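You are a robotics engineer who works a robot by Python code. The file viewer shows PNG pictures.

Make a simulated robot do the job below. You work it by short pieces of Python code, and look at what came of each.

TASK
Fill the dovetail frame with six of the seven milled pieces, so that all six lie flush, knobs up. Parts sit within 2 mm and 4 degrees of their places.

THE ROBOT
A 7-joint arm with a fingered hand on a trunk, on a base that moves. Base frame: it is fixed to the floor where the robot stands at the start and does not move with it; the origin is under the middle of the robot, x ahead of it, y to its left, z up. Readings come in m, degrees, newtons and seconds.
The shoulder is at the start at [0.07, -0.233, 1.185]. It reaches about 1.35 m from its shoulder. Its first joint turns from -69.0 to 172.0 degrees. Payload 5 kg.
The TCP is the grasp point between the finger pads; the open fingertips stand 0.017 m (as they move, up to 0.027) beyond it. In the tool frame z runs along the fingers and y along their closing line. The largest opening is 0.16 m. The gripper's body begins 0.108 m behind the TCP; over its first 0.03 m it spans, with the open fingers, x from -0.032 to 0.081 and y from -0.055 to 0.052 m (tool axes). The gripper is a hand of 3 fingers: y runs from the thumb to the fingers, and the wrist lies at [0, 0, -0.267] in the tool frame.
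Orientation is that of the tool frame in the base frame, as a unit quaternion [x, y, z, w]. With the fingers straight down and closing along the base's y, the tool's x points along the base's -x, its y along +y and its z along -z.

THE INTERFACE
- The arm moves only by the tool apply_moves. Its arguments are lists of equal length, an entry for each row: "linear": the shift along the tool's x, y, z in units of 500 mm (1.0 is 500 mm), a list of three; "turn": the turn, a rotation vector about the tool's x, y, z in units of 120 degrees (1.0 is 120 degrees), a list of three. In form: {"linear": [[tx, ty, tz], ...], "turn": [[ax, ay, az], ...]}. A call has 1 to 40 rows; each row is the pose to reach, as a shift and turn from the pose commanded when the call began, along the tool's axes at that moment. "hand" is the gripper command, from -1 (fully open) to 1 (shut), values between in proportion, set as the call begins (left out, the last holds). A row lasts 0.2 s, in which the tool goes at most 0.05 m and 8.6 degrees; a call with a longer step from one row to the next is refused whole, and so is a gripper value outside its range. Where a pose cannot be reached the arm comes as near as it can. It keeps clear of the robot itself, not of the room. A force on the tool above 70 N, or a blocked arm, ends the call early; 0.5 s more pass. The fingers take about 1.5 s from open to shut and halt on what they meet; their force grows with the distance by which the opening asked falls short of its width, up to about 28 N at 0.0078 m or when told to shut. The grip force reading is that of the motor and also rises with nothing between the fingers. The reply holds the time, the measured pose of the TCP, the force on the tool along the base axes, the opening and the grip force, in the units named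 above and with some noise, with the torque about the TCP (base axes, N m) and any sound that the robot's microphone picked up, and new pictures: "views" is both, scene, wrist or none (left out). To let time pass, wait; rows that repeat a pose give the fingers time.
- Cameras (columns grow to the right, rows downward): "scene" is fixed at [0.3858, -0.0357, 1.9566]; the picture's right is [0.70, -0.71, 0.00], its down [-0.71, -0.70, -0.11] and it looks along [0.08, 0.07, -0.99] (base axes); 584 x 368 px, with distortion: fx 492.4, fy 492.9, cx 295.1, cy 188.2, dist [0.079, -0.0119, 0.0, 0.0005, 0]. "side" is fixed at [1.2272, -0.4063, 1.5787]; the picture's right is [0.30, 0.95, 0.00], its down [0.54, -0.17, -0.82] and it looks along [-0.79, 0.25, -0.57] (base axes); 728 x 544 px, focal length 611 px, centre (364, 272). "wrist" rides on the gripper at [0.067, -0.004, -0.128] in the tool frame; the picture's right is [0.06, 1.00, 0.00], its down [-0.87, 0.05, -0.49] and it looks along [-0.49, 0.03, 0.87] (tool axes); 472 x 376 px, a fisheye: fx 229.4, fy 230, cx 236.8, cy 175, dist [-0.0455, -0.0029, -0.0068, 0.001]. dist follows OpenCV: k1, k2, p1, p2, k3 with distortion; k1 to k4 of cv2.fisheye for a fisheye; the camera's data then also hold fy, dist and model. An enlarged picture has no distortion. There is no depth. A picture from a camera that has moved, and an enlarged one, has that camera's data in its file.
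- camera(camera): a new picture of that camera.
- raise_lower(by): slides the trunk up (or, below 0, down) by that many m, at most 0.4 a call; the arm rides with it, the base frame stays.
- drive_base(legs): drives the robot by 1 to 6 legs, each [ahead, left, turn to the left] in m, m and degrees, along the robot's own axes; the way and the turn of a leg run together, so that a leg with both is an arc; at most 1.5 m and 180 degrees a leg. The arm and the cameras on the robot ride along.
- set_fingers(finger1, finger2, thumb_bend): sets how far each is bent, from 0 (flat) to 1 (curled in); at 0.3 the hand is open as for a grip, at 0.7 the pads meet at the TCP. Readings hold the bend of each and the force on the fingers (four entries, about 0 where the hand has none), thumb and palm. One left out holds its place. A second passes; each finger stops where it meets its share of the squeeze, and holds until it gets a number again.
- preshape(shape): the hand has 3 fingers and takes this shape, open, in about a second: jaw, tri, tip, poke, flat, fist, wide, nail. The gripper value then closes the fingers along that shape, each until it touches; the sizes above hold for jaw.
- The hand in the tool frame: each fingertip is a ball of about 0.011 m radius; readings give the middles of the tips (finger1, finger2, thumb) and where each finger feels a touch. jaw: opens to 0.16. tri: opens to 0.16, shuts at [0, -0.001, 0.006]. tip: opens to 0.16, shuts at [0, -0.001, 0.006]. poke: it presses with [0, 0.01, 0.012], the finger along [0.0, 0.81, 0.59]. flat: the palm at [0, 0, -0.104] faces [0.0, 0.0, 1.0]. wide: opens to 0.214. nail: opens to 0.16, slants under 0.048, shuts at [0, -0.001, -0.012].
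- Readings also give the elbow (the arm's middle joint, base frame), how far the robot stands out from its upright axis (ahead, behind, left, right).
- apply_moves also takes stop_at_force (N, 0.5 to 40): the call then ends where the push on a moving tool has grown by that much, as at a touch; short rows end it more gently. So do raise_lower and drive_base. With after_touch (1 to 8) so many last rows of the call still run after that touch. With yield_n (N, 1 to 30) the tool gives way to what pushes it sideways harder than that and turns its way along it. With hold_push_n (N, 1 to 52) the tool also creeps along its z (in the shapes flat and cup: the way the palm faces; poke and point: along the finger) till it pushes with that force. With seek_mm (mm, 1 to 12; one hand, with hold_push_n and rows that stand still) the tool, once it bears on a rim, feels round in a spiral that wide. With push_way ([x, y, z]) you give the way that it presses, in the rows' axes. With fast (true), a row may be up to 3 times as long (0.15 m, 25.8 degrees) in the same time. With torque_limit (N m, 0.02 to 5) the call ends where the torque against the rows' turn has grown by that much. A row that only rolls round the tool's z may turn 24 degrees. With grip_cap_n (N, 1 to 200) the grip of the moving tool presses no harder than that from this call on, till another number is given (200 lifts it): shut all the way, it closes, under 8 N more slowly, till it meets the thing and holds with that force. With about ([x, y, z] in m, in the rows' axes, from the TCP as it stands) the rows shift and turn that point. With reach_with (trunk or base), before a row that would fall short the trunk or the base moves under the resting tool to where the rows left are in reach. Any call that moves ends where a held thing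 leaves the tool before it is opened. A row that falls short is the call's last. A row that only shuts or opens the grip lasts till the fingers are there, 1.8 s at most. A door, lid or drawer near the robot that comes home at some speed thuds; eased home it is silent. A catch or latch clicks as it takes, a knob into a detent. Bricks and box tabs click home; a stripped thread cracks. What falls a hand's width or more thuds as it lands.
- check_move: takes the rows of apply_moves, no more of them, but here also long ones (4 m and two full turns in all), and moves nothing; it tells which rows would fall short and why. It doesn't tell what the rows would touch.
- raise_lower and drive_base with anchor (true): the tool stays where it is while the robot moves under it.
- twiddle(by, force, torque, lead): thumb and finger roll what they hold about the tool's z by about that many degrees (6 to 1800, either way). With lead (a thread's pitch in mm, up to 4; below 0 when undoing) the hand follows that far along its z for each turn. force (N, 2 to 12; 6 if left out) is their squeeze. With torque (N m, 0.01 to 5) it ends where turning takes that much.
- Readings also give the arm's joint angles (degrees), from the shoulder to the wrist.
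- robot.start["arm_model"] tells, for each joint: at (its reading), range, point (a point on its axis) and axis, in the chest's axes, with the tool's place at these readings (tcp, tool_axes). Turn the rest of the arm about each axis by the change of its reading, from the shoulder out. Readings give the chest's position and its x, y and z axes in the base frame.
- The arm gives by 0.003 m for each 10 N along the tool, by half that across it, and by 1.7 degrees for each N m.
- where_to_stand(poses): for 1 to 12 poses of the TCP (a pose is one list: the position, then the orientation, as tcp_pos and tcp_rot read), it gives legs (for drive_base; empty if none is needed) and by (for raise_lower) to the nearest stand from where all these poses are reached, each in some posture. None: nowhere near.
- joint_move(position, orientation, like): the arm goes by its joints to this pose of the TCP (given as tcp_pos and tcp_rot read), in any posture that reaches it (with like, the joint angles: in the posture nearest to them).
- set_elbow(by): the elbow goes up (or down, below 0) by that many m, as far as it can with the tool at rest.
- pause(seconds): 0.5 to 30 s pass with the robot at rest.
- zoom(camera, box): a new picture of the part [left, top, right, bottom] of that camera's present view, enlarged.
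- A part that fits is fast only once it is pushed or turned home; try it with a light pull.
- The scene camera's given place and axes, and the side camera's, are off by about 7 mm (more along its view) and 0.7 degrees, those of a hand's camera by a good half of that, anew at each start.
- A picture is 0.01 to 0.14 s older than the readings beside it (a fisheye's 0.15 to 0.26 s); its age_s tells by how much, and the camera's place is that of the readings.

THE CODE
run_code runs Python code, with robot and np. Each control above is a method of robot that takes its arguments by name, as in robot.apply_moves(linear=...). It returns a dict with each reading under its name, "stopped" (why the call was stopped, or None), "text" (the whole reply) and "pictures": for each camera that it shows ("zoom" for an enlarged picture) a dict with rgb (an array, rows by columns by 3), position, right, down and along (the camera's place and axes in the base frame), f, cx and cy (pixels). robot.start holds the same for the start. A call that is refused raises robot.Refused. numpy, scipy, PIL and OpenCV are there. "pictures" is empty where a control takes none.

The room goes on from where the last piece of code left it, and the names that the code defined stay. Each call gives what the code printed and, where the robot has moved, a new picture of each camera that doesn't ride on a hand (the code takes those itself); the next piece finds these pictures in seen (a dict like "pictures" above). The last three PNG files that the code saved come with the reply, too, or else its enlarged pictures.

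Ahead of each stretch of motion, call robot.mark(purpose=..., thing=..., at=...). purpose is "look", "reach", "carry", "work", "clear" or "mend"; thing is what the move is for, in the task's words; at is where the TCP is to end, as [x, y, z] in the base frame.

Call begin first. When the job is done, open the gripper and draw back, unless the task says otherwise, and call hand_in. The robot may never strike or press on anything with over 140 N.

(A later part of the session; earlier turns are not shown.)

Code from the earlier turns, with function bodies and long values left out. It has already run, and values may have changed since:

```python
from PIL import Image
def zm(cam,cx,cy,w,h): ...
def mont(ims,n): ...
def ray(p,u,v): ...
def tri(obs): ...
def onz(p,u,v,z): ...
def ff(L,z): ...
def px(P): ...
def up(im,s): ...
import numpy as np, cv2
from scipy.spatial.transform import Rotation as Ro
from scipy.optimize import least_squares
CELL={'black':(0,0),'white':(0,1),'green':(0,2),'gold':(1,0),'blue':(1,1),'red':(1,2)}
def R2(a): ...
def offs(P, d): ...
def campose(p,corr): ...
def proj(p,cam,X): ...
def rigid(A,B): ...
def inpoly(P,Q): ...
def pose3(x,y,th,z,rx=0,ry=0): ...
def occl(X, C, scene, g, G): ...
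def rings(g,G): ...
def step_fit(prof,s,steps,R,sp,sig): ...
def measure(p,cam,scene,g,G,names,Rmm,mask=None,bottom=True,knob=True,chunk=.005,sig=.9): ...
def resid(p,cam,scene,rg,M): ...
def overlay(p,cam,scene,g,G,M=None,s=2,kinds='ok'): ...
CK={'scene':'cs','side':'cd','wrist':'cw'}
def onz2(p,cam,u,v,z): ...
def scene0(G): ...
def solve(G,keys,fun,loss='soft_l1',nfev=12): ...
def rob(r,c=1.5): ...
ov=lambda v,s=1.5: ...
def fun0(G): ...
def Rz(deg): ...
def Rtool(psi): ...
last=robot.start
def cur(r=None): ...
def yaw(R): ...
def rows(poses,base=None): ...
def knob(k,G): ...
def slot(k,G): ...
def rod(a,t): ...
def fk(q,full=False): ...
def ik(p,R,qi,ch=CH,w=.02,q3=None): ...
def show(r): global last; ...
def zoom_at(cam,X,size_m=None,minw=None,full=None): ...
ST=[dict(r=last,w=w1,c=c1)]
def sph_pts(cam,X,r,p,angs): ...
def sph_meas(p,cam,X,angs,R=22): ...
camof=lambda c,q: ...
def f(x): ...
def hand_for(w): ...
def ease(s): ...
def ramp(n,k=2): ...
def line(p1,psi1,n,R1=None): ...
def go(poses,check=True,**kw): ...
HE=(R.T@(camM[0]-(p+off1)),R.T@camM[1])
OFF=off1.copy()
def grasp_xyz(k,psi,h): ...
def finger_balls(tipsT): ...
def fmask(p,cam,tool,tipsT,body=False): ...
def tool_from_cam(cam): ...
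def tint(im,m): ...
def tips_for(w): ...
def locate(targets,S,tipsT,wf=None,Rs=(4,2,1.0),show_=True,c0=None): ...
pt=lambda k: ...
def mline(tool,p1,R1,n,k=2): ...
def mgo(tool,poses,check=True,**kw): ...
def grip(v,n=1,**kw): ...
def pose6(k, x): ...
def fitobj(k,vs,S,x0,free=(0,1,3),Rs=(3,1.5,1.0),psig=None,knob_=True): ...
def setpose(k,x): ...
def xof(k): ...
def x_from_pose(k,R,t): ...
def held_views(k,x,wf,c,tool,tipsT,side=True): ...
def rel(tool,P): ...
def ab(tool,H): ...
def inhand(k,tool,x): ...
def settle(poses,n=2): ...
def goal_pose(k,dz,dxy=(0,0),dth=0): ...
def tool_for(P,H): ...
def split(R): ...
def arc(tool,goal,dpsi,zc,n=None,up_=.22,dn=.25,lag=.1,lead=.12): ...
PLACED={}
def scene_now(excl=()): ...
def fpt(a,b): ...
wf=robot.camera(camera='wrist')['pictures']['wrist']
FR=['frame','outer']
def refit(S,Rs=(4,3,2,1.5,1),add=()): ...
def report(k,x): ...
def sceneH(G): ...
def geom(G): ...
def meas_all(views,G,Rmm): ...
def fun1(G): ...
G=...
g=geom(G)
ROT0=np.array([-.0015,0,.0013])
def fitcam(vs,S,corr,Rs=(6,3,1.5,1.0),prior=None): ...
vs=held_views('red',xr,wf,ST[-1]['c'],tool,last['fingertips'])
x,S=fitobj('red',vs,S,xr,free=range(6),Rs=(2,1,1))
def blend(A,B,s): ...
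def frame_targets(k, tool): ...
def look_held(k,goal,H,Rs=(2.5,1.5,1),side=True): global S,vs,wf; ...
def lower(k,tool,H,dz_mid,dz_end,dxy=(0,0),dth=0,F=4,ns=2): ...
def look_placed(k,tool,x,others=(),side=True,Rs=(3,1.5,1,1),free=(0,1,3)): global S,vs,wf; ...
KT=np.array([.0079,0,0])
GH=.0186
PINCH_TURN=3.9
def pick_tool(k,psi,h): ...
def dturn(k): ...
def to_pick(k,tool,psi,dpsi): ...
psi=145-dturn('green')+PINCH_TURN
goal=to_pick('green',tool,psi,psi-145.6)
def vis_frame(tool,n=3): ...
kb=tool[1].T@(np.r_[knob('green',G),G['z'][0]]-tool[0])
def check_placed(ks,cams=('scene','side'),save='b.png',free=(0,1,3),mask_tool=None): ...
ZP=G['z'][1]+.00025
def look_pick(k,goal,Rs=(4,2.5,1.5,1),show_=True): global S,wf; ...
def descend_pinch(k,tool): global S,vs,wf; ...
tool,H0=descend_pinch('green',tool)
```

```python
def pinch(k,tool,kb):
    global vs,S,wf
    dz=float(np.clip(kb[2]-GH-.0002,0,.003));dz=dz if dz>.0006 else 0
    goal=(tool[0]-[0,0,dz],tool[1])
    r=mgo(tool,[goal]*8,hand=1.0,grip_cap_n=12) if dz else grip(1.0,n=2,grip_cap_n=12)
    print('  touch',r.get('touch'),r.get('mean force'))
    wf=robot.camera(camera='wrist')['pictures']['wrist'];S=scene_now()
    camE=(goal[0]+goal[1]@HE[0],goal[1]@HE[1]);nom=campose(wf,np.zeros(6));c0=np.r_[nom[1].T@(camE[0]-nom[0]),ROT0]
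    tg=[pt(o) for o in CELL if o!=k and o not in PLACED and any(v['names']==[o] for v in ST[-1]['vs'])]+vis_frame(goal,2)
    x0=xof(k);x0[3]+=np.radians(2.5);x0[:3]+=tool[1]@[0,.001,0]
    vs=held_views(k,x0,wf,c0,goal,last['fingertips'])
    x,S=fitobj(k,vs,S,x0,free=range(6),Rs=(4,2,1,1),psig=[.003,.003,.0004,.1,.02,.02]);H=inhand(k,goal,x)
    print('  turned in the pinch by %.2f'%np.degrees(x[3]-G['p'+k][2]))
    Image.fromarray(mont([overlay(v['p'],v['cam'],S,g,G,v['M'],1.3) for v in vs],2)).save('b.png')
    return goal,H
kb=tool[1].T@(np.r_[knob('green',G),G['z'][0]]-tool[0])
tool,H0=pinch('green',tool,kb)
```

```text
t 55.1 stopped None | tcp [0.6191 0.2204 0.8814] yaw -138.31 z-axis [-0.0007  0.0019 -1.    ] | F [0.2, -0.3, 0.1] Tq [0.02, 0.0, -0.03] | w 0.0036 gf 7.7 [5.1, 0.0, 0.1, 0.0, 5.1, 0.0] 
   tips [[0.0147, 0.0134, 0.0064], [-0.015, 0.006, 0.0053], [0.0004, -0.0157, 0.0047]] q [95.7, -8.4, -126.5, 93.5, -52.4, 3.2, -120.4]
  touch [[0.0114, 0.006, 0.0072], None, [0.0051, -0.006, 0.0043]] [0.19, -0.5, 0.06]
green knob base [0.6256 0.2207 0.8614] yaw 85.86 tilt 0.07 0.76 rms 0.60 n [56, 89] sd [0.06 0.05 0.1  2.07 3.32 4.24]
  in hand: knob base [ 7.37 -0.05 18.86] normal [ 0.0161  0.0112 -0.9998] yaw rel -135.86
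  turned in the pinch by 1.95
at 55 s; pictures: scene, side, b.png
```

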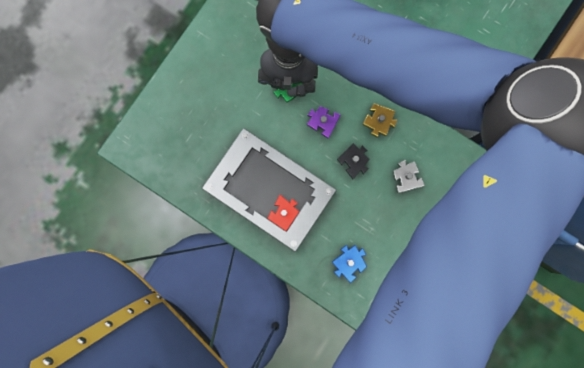

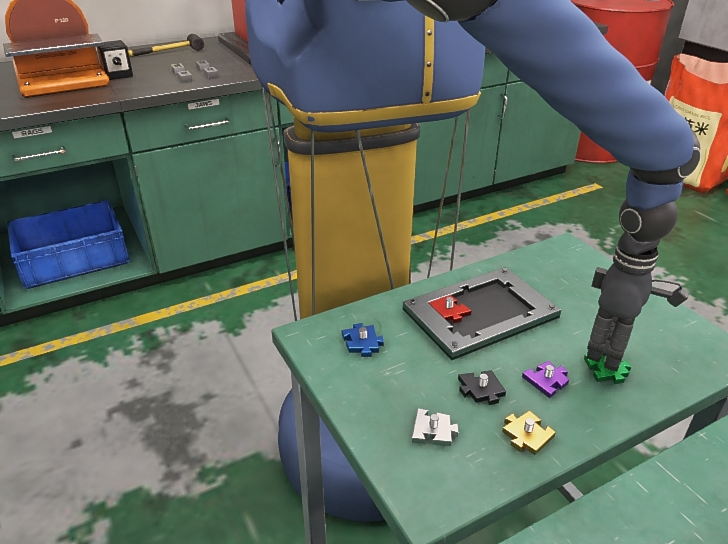

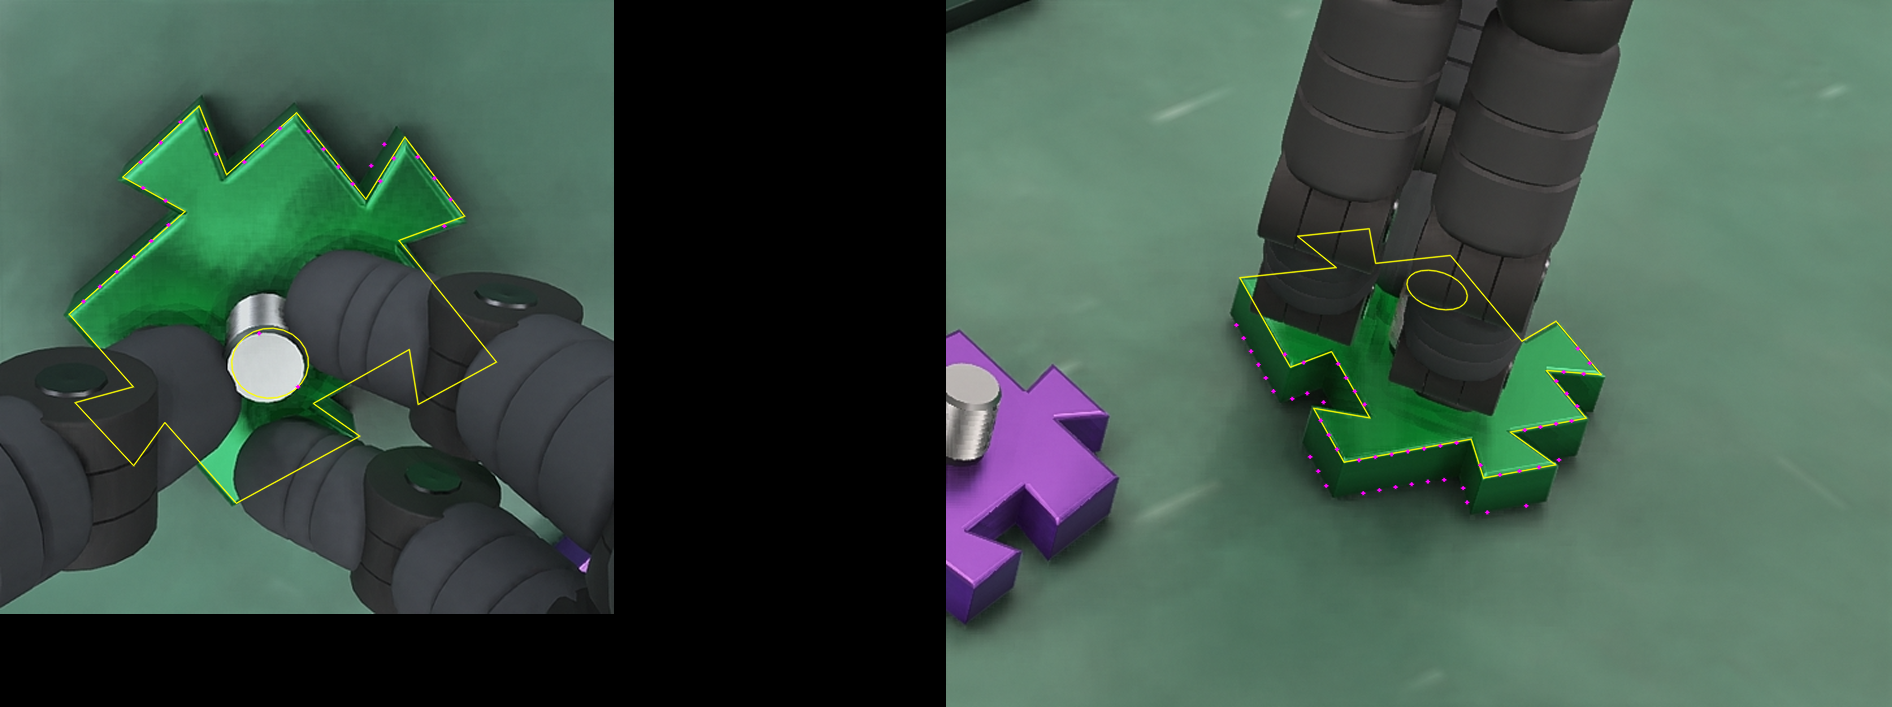

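```python
def sdist(Q,P):
    a=P;b=np.roll(P,-1,0);e=b-a;t=np.clip(((Q[:,None]-a)*e).sum(2)/(e*e).sum(1),0,1)
    d=np.linalg.norm(Q[:,None]-(a+t[...,None]*e),axis=2).min(1);return np.where(inpoly(P,Q),-d,d)
def poly_w(k,x): return (offs(g[k],.0001)-G['k'+k])@R2(x[3]).T+x[:2]
def gaps(k,x,virtual=False):
    P=poly_w(k,x);F=offs(g['frame'],.0003)@R2(G['pframe'][2]).T+G['pframe'][:2]
    out={'frame':np.r_[-sdist(P,F),sdist(F,P)]}
    for o in CELL:
        if o==k or (o not in PLACED and not virtual): continue
        Q=poly_w(o,PLACED[o] if o in PLACED else np.r_[slot(o,G),0,G['pframe'][2]]);out[o]=np.r_[sdist(P,Q),sdist(Q,P)]
    return out
def best_place(k):
    mk=lambda y:np.r_[slot(k,G)+y[:2]*1e-3,0,G['pframe'][2]+np.radians(y[2])]
    def f(y):
        gp=gaps(k,mk(y),True);return np.concatenate([np.exp(-v*1e3/.6)*(1 if (o=='frame' or o in PLACED) else .6) for o,v in gp.items()])
    y=least_squares(f,[0,0,0],diff_step=None).x
    print('  aim',(R2(G['pframe'][2]).T@y[:2]).round(2),round(y[2],2),{o:round(float(v.min()*1e3),2) for o,v in gaps(k,mk(y)).items() if v.min()<.003})
    return y[:2]*1e-3,np.radians(y[2])
def showgaps(k,x): print('  gaps',{o:round(float(v.min()*1e3),2) for o,v in gaps(k,x).items() if v.min()<.003})
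showgaps('red',PLACED['red'])
NRM=np.array([.032,.048,-.998]);NRM/=np.linalg.norm(NRM)
def hang(k,H,dyaw):
    # how the piece is expected to hang once lifted
    kb=H[1]+H[0]@np.r_[G['k'+k],0];n=H[0][:,2];ax=np.cross(n,NRM);Q=Ro.from_rotvec(NRM*np.radians(dyaw)).as_matrix()@Ro.from_rotvec(ax).as_matrix()
    piv=kb+n*.013;return Q@H[0],piv+Q@(H[1]-piv)
def carry(k,tool,H,aim,hover=.0175):
    goal=tool_for(goal_pose(k,hover,*aim),H);dpsi=(yaw(goal[1])-yaw(tool[1])+180)%360-180
    robot.mark(purpose='carry',thing=k+' piece',at=(goal[0]-OFF-[0,0,hover]).tolist())
    D=np.linalg.norm(goal[0][:2]-tool[0][:2]);n=int(max(abs(dpsi)/8.2+5,D/.022+7,14))
    P=arc(tool,goal,dpsi,.927,n=n,up_=5/n,dn=5/n,lag=3/n,lead=3.5/n)
    psi0,t0=split(tool[1]);_,t1=split(goal[1]);sr=np.r_[0,ramp(n-3,2),1,1]
    P=[(p,Rtool(psi0+dpsi*s)@Ro.from_rotvec(t0+(t1-t0)*s).as_matrix()) for (p,_),s in zip(P,sr)]
    r=mgo(tool,settle(P,2));return goal
aim=best_place('green');H=hang('green',H0,1.7)
goal=carry('green',tool,H,aim)
tool,H,x=look_held('green',goal,H,Rs=(4,2.5,1.5,1));showgaps('green',x)
```

```text
gaps {'frame': 0.44}
  aim [-0.15  0.09] -0.13 {'frame': 0.99, 'red': 0.6}
t 59.1 stopped None | tcp [0.4607 0.0432 0.9074] yaw 145.31 z-axis [-0.0102 -0.0596 -0.9982] | F [0.0, 0.7, -0.8] Tq [0.02, -0.01, -0.01] | w 0.0016 gf 11.7 [9.3, 0.0, 0.1, 0.0, 9.8, 0.1] 
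   tips [[0.0147, 0.0134, 0.0064], [-0.0155, 0.0028, 0.0025], [0.0002, -0.0136, 0.0047]] q [92.3, 6.5, -122.1, 123.1, -64.5, -13.1, -32.3]
corr [ 2.3981 -3.9851 -2.2029 -0.4412 -1.747   3.9948] rms 0.50 n 360 
 tool in model [0.461  0.0382 0.9053] yaw 145.08 z-axis [-0.0075 -0.0624 -0.998 ] minus reading [ 0.3156 -4.9863 -2.1361]
  tool vs goal [ 1.2  -0.64 -0.05] yaw 0.02
green knob base [0.4669 0.0335 0.8866] yaw 11.43 tilt -0.49 0.06 rms 0.62 n [50, 88] sd [0.1  0.1  0.13 4.14 5.39 4.97]
  in hand: knob base [ 6.98 -0.49 18.89] normal [ 0.0255  0.0479 -0.9985] yaw rel -133.65
  green off its place: a 0.63 b -0.72 mm, top 17.38 mm over the frame, turn 0.41, tilt -0.49 0.06
  gaps {'frame': 0.28, 'red': -0.58}
at 59 s; pictures: scene, side, a.png, b.png
```

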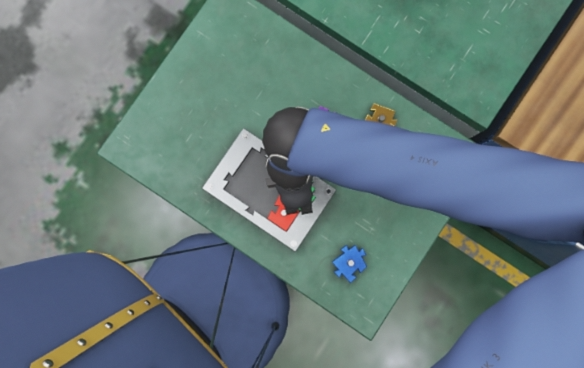

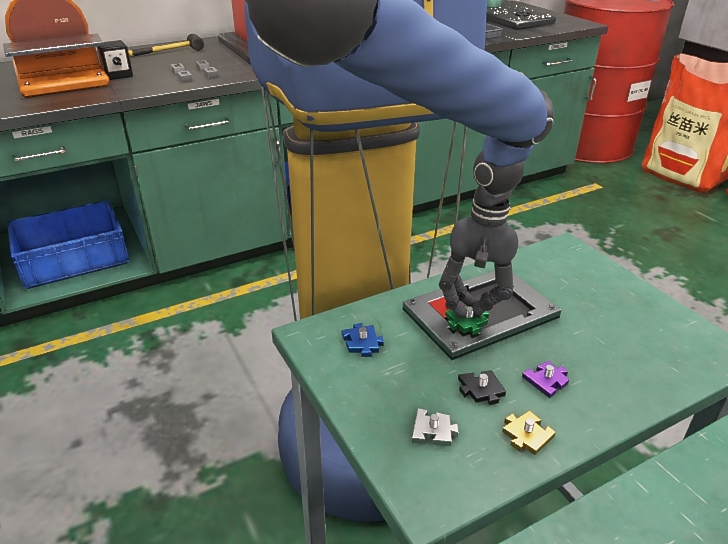

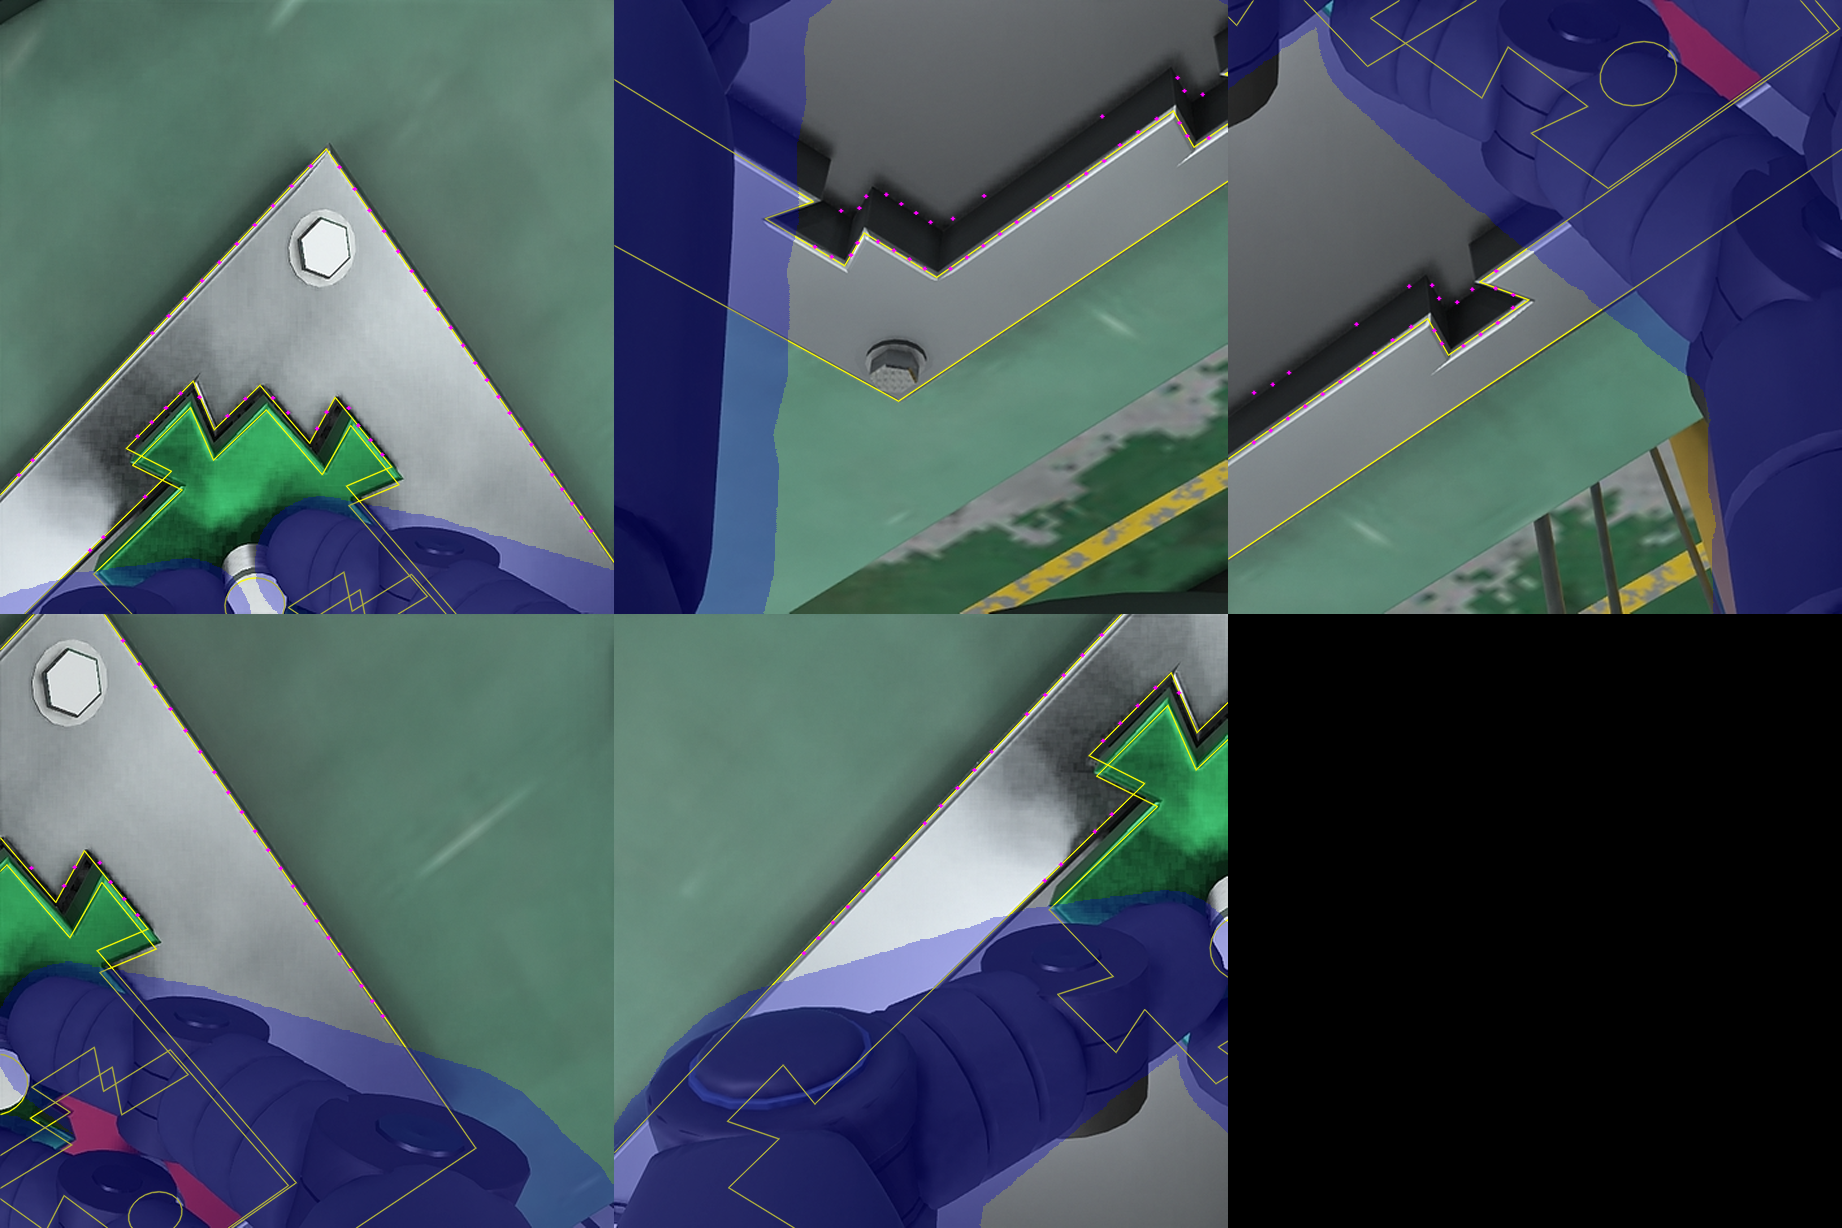

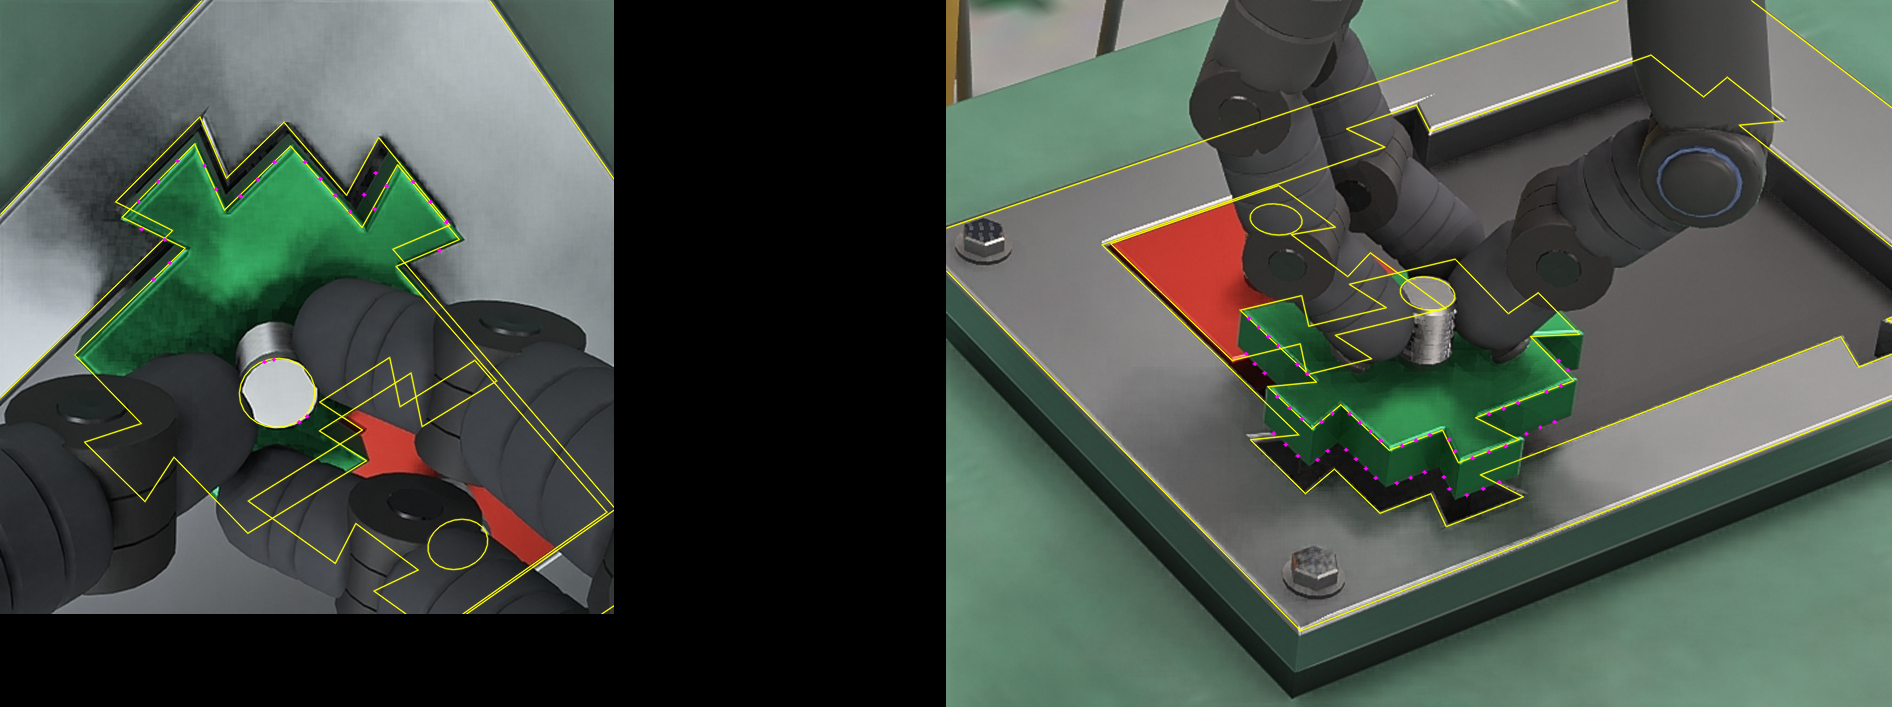

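```python
def fine(k,tool,H,aim,dz=.0135):
    A=tool_for(goal_pose(k,dz,*aim),H);P=[]
    for s,sz in ((.6,.3),(1,.7),(1,1)):
        p,R=blend(tool,A,s);p[2]=tool[0][2]+(A[0][2]-tool[0][2])*sz;P.append((p,R))
    return mgo(tool,settle(P,2),stop_at_force=3),A
r,goal=fine('green',tool,H,aim)
tool,H,x=look_held('green',goal,H);showgaps('green',x)
```

```text
t 60.3 stopped None | tcp [0.4586 0.0426 0.9034] yaw 144.72 z-axis [-0.0062 -0.0525 -0.9986] | F [-0.4, -0.6, -1.2] Tq [0.02, 0.03, 0.01] | w 0.0028 gf 11.8 [9.8, 0.0, 0.0, 0.0, 10.2, 0.0] 
   tips [[0.0147, 0.0134, 0.0064], [-0.0155, 0.0028, 0.0025], [0.0004, -0.0138, 0.004]] q [91.9, 6.7, -122.3, 123.2, -64.3, -14.0, -31.9]
corr [ 1.3813 -3.735  -2.7568 -0.7032 -0.9086  2.5887] rms 0.53 n 368 
 tool in model [0.4598 0.0384 0.9016] yaw 144.59 z-axis [-0.0032 -0.0556 -0.9984] minus reading [ 1.2249 -4.1508 -1.7966]
  tool vs goal [-0.3  -0.31  0.19] yaw 0.04
green knob base [0.466  0.034  0.8833] yaw 11.22 tilt -0.62 -0.25 rms 0.58 n [50, 90] sd [0.09 0.09 0.13 3.79 5.04 4.98]
  in hand: knob base [ 7.06 -0.83 18.53] normal [ 0.0197  0.041  -0.999 ] yaw rel -133.37
  green off its place: a -0.12 b -0.01 mm, top 14.06 mm over the frame, turn 0.20, tilt -0.62 -0.25
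  gaps {'frame': 1.09, 'red': 0.38}
at 60 s; pictures: scene, side, a.png, b.png
```

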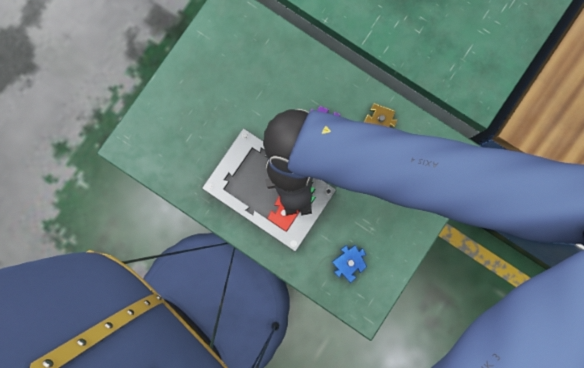

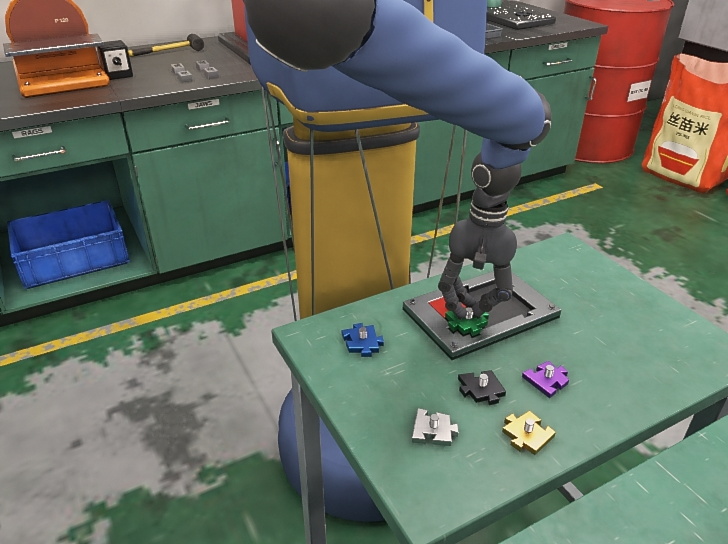

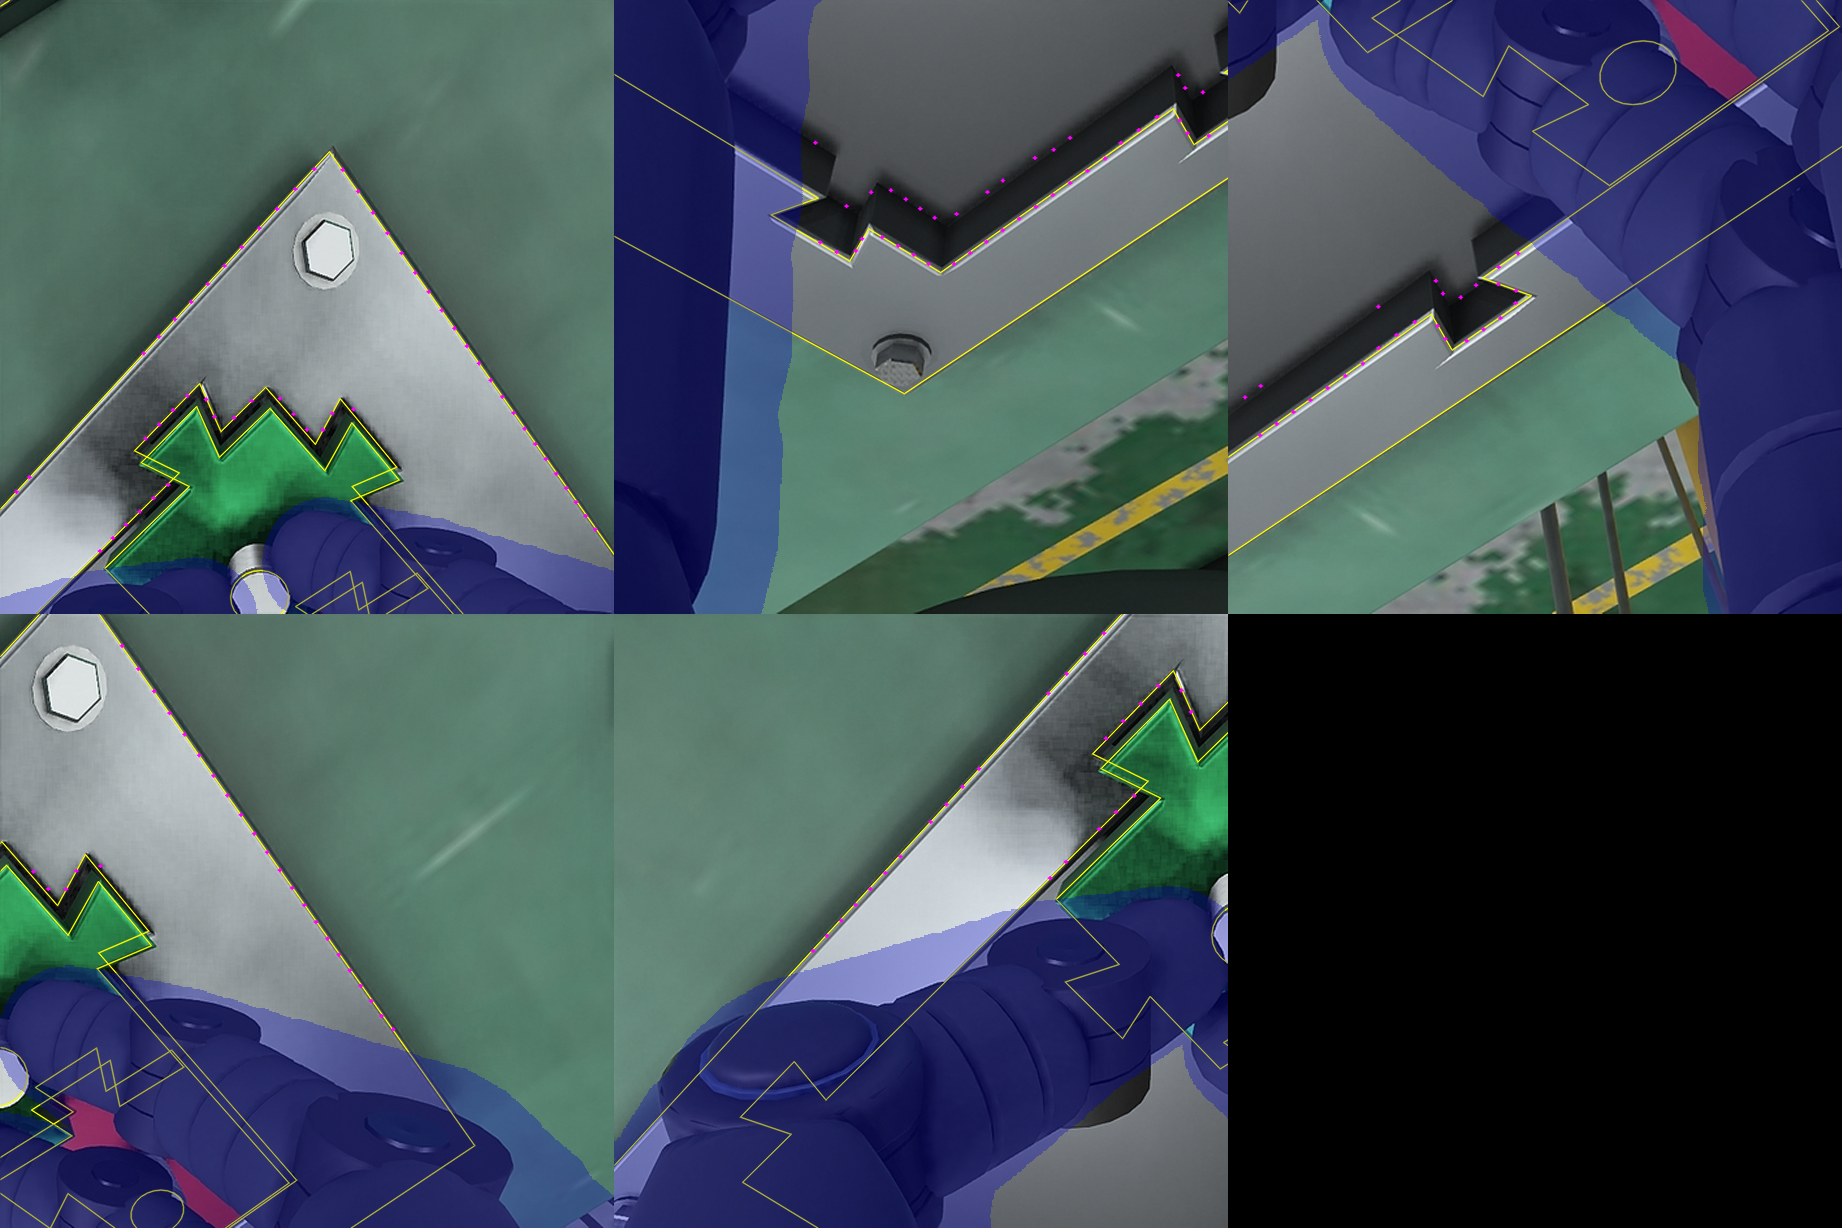

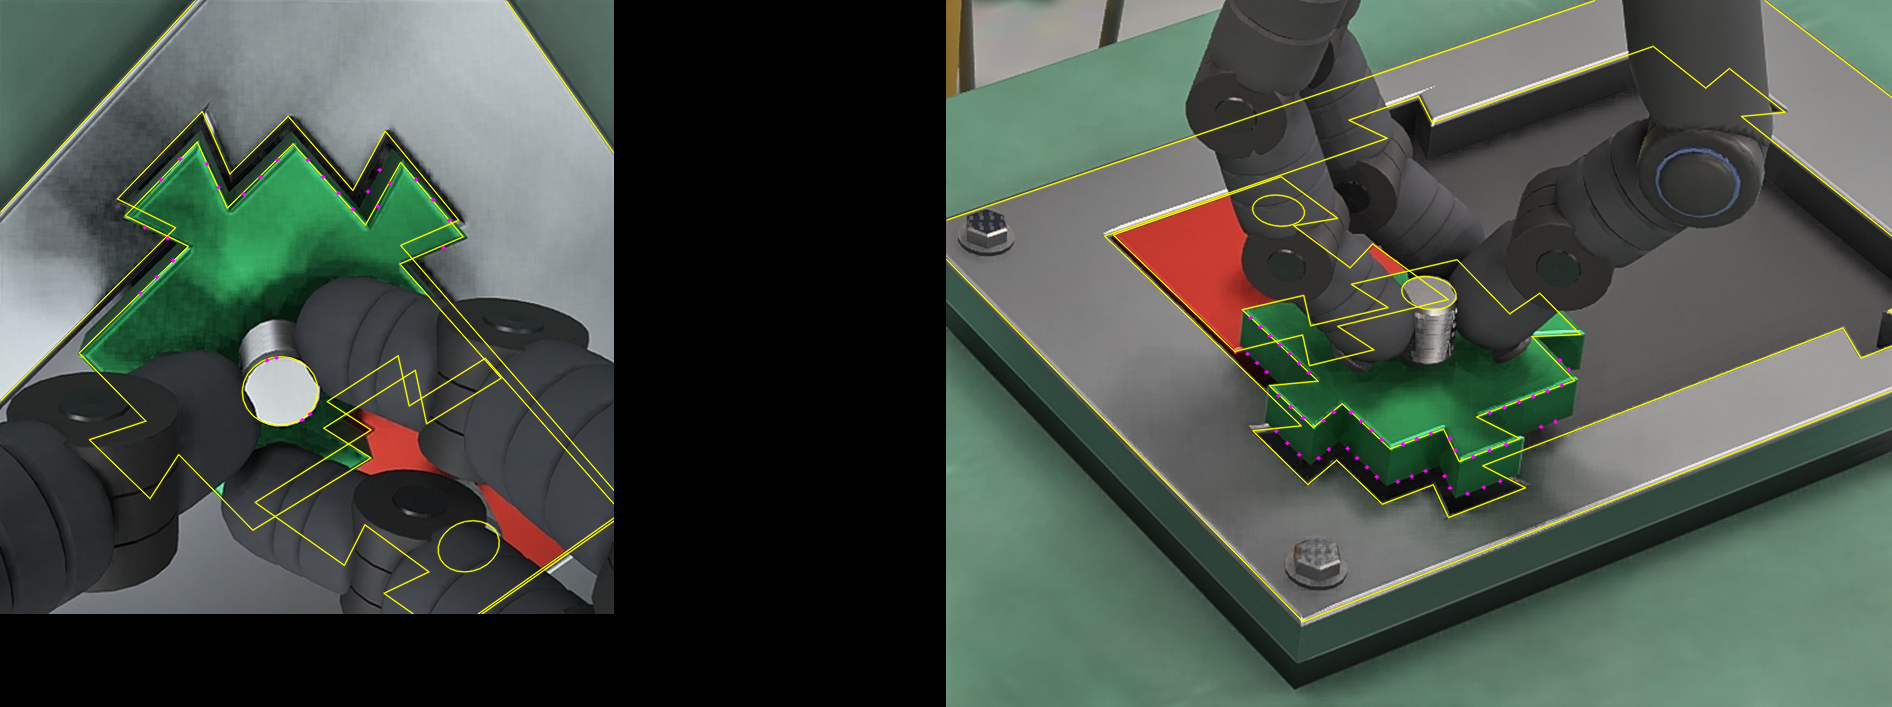

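```python
def insert(k,tool,H,x,aim,F=4,end=-.0006):
    dxy=slot(k,G)+aim[0]-x[:2];dth=(G['pframe'][2]+aim[1]-x[3]+np.pi)%(2*np.pi)-np.pi
    Q=Ro.from_rotvec([0,0,dth*.7]).as_matrix();R=Q@tool[1];p=x[:3]+Q@(tool[0]-x[:3])+np.r_[dxy*.7,0]
    dz=x[2]-(ZP+end);steps=[.0007]+list(np.linspace(.0007,dz,6)[1:])
    P=[(p-[0,0,s],R) for s in steps]
    return mgo(tool,settle(P,2),stop_at_force=F),P[-1]
r,goal=insert('green',tool,H,x,aim)
if r['stopped'] is None:
    tool,H,x=look_held('green',goal,H);showgaps('green',x)
```

```text
t 62.3 stopped stopped in row 7: the force on the tool changed by as much as was asked; the commanded pose now lies on the row's line, as far along as the tool got | tcp [0.4583 0.0413 0.8891] yaw 144.58 z-axis [-0.0076 -0.0501 -0.9987] | F [-0.8, 0.1, 0.0] Tq [0.01, 0.0, 0.01] | w 0.003 gf 12.7 [10.2, 0.0, 0.0, 0.1, 11.3, 0.1] 
   tips [[0.0147, 0.0134, 0.0064], [-0.0155, 0.0028, 0.0025], [0.0004, -0.0138, 0.004]] q [90.7, 6.6, -122.9, 122.1, -63.9, -15.0, -32.8]
at 62 s; pictures: scene, side
```

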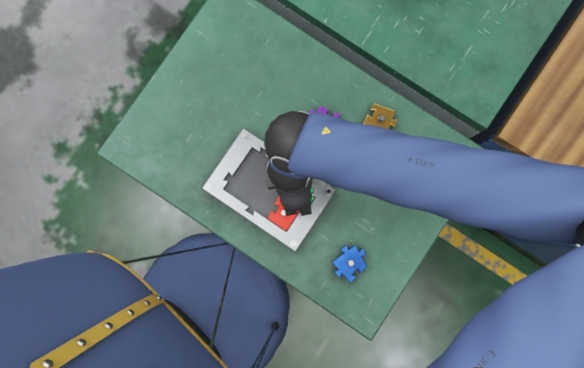

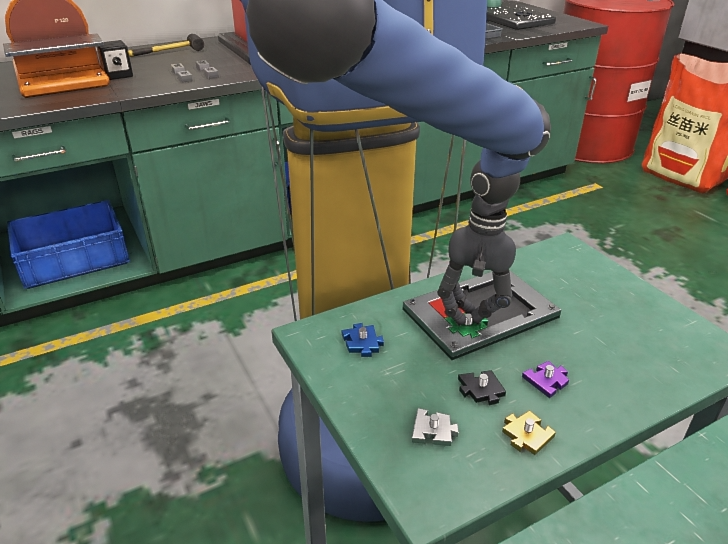

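```python
def release(k,goal,H,w=.017):
    tool,H,x=look_held(k,goal,H)
    if x[2]-ZP>.0012: print('NOT SEATED');return tool,x
    robot.mark(purpose='clear',thing=k+' piece',at=(cur()[0]+[0,0,.037]).tolist())
    r=grip(hand_for(w),n=1)
    tool,x=look_placed(k,tool,x);showgaps(k,x);return tool,x
tool,x=release('green',goal,H)
```

```text
corr [ 2.4858 -4.6906 -2.4696 -0.4587  0.2011  2.5789] rms 0.44 n 370 
 tool in model [0.4599 0.0388 0.887 ] yaw 144.60 z-axis [-0.0049 -0.0532 -0.9986] minus reading [ 1.602  -2.4905 -2.0991]
  tool vs goal [ 0.09  0.27 -0.19] yaw 0.25
green knob base [0.4656 0.0341 0.8684] yaw 10.76 tilt 1.58 -0.45 rms 0.70 n [33, 58] sd [0.1  0.08 0.19 4.1  6.99 5.92]
  in hand: knob base [ 6.83 -0.36 18.83] normal [ 0.0364  0.0731 -0.9967] yaw rel -133.84
  green off its place: a -0.50 b 0.21 mm, top -0.84 mm over the frame, turn -0.26, tilt 1.58 -0.45
t 63.7 stopped None | tcp [0.4581 0.0423 0.8893] yaw 144.58 z-axis [-0.0076 -0.0501 -0.9987] | F [-0.3, -0.8, 1.7] Tq [0.02, -0.01, 0.01] | w 0.0207 gf 0.0 [0.0, 0.1, 0.0, 0.0, 2.0, 0.1] 
   tips [[0.0145, 0.0189, 0.0068], [-0.015, 0.0183, 0.0061], [-0.0006, -0.0233, 0.0049]] q [90.7, 6.6, -122.9, 122.2, -63.9, -15.0, -32.7]
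corr [ 1.2813 -3.988  -1.6692 -1.6255 -0.3337  2.6177] rms 0.45 n 373 
 tool in model [0.4599 0.0387 0.8876] yaw 144.62 z-axis [-0.0042 -0.0539 -0.9985] minus reading [ 1.7561 -3.5537 -1.6704]
green knob base [0.4659 0.0342 0.8695] yaw 10.91 tilt 0.00 0.00 rms 0.65 n [67, 57] sd [0.04 0.04 2.55]
  green off its place: a -0.20 b 0.24 mm, top 0.25 mm over the frame, turn -0.11, tilt 0.00 0.00
  gaps {'frame': 0.9, 'red': 0.75}
at 64 s; pictures: scene, side, a.png, b.png
```

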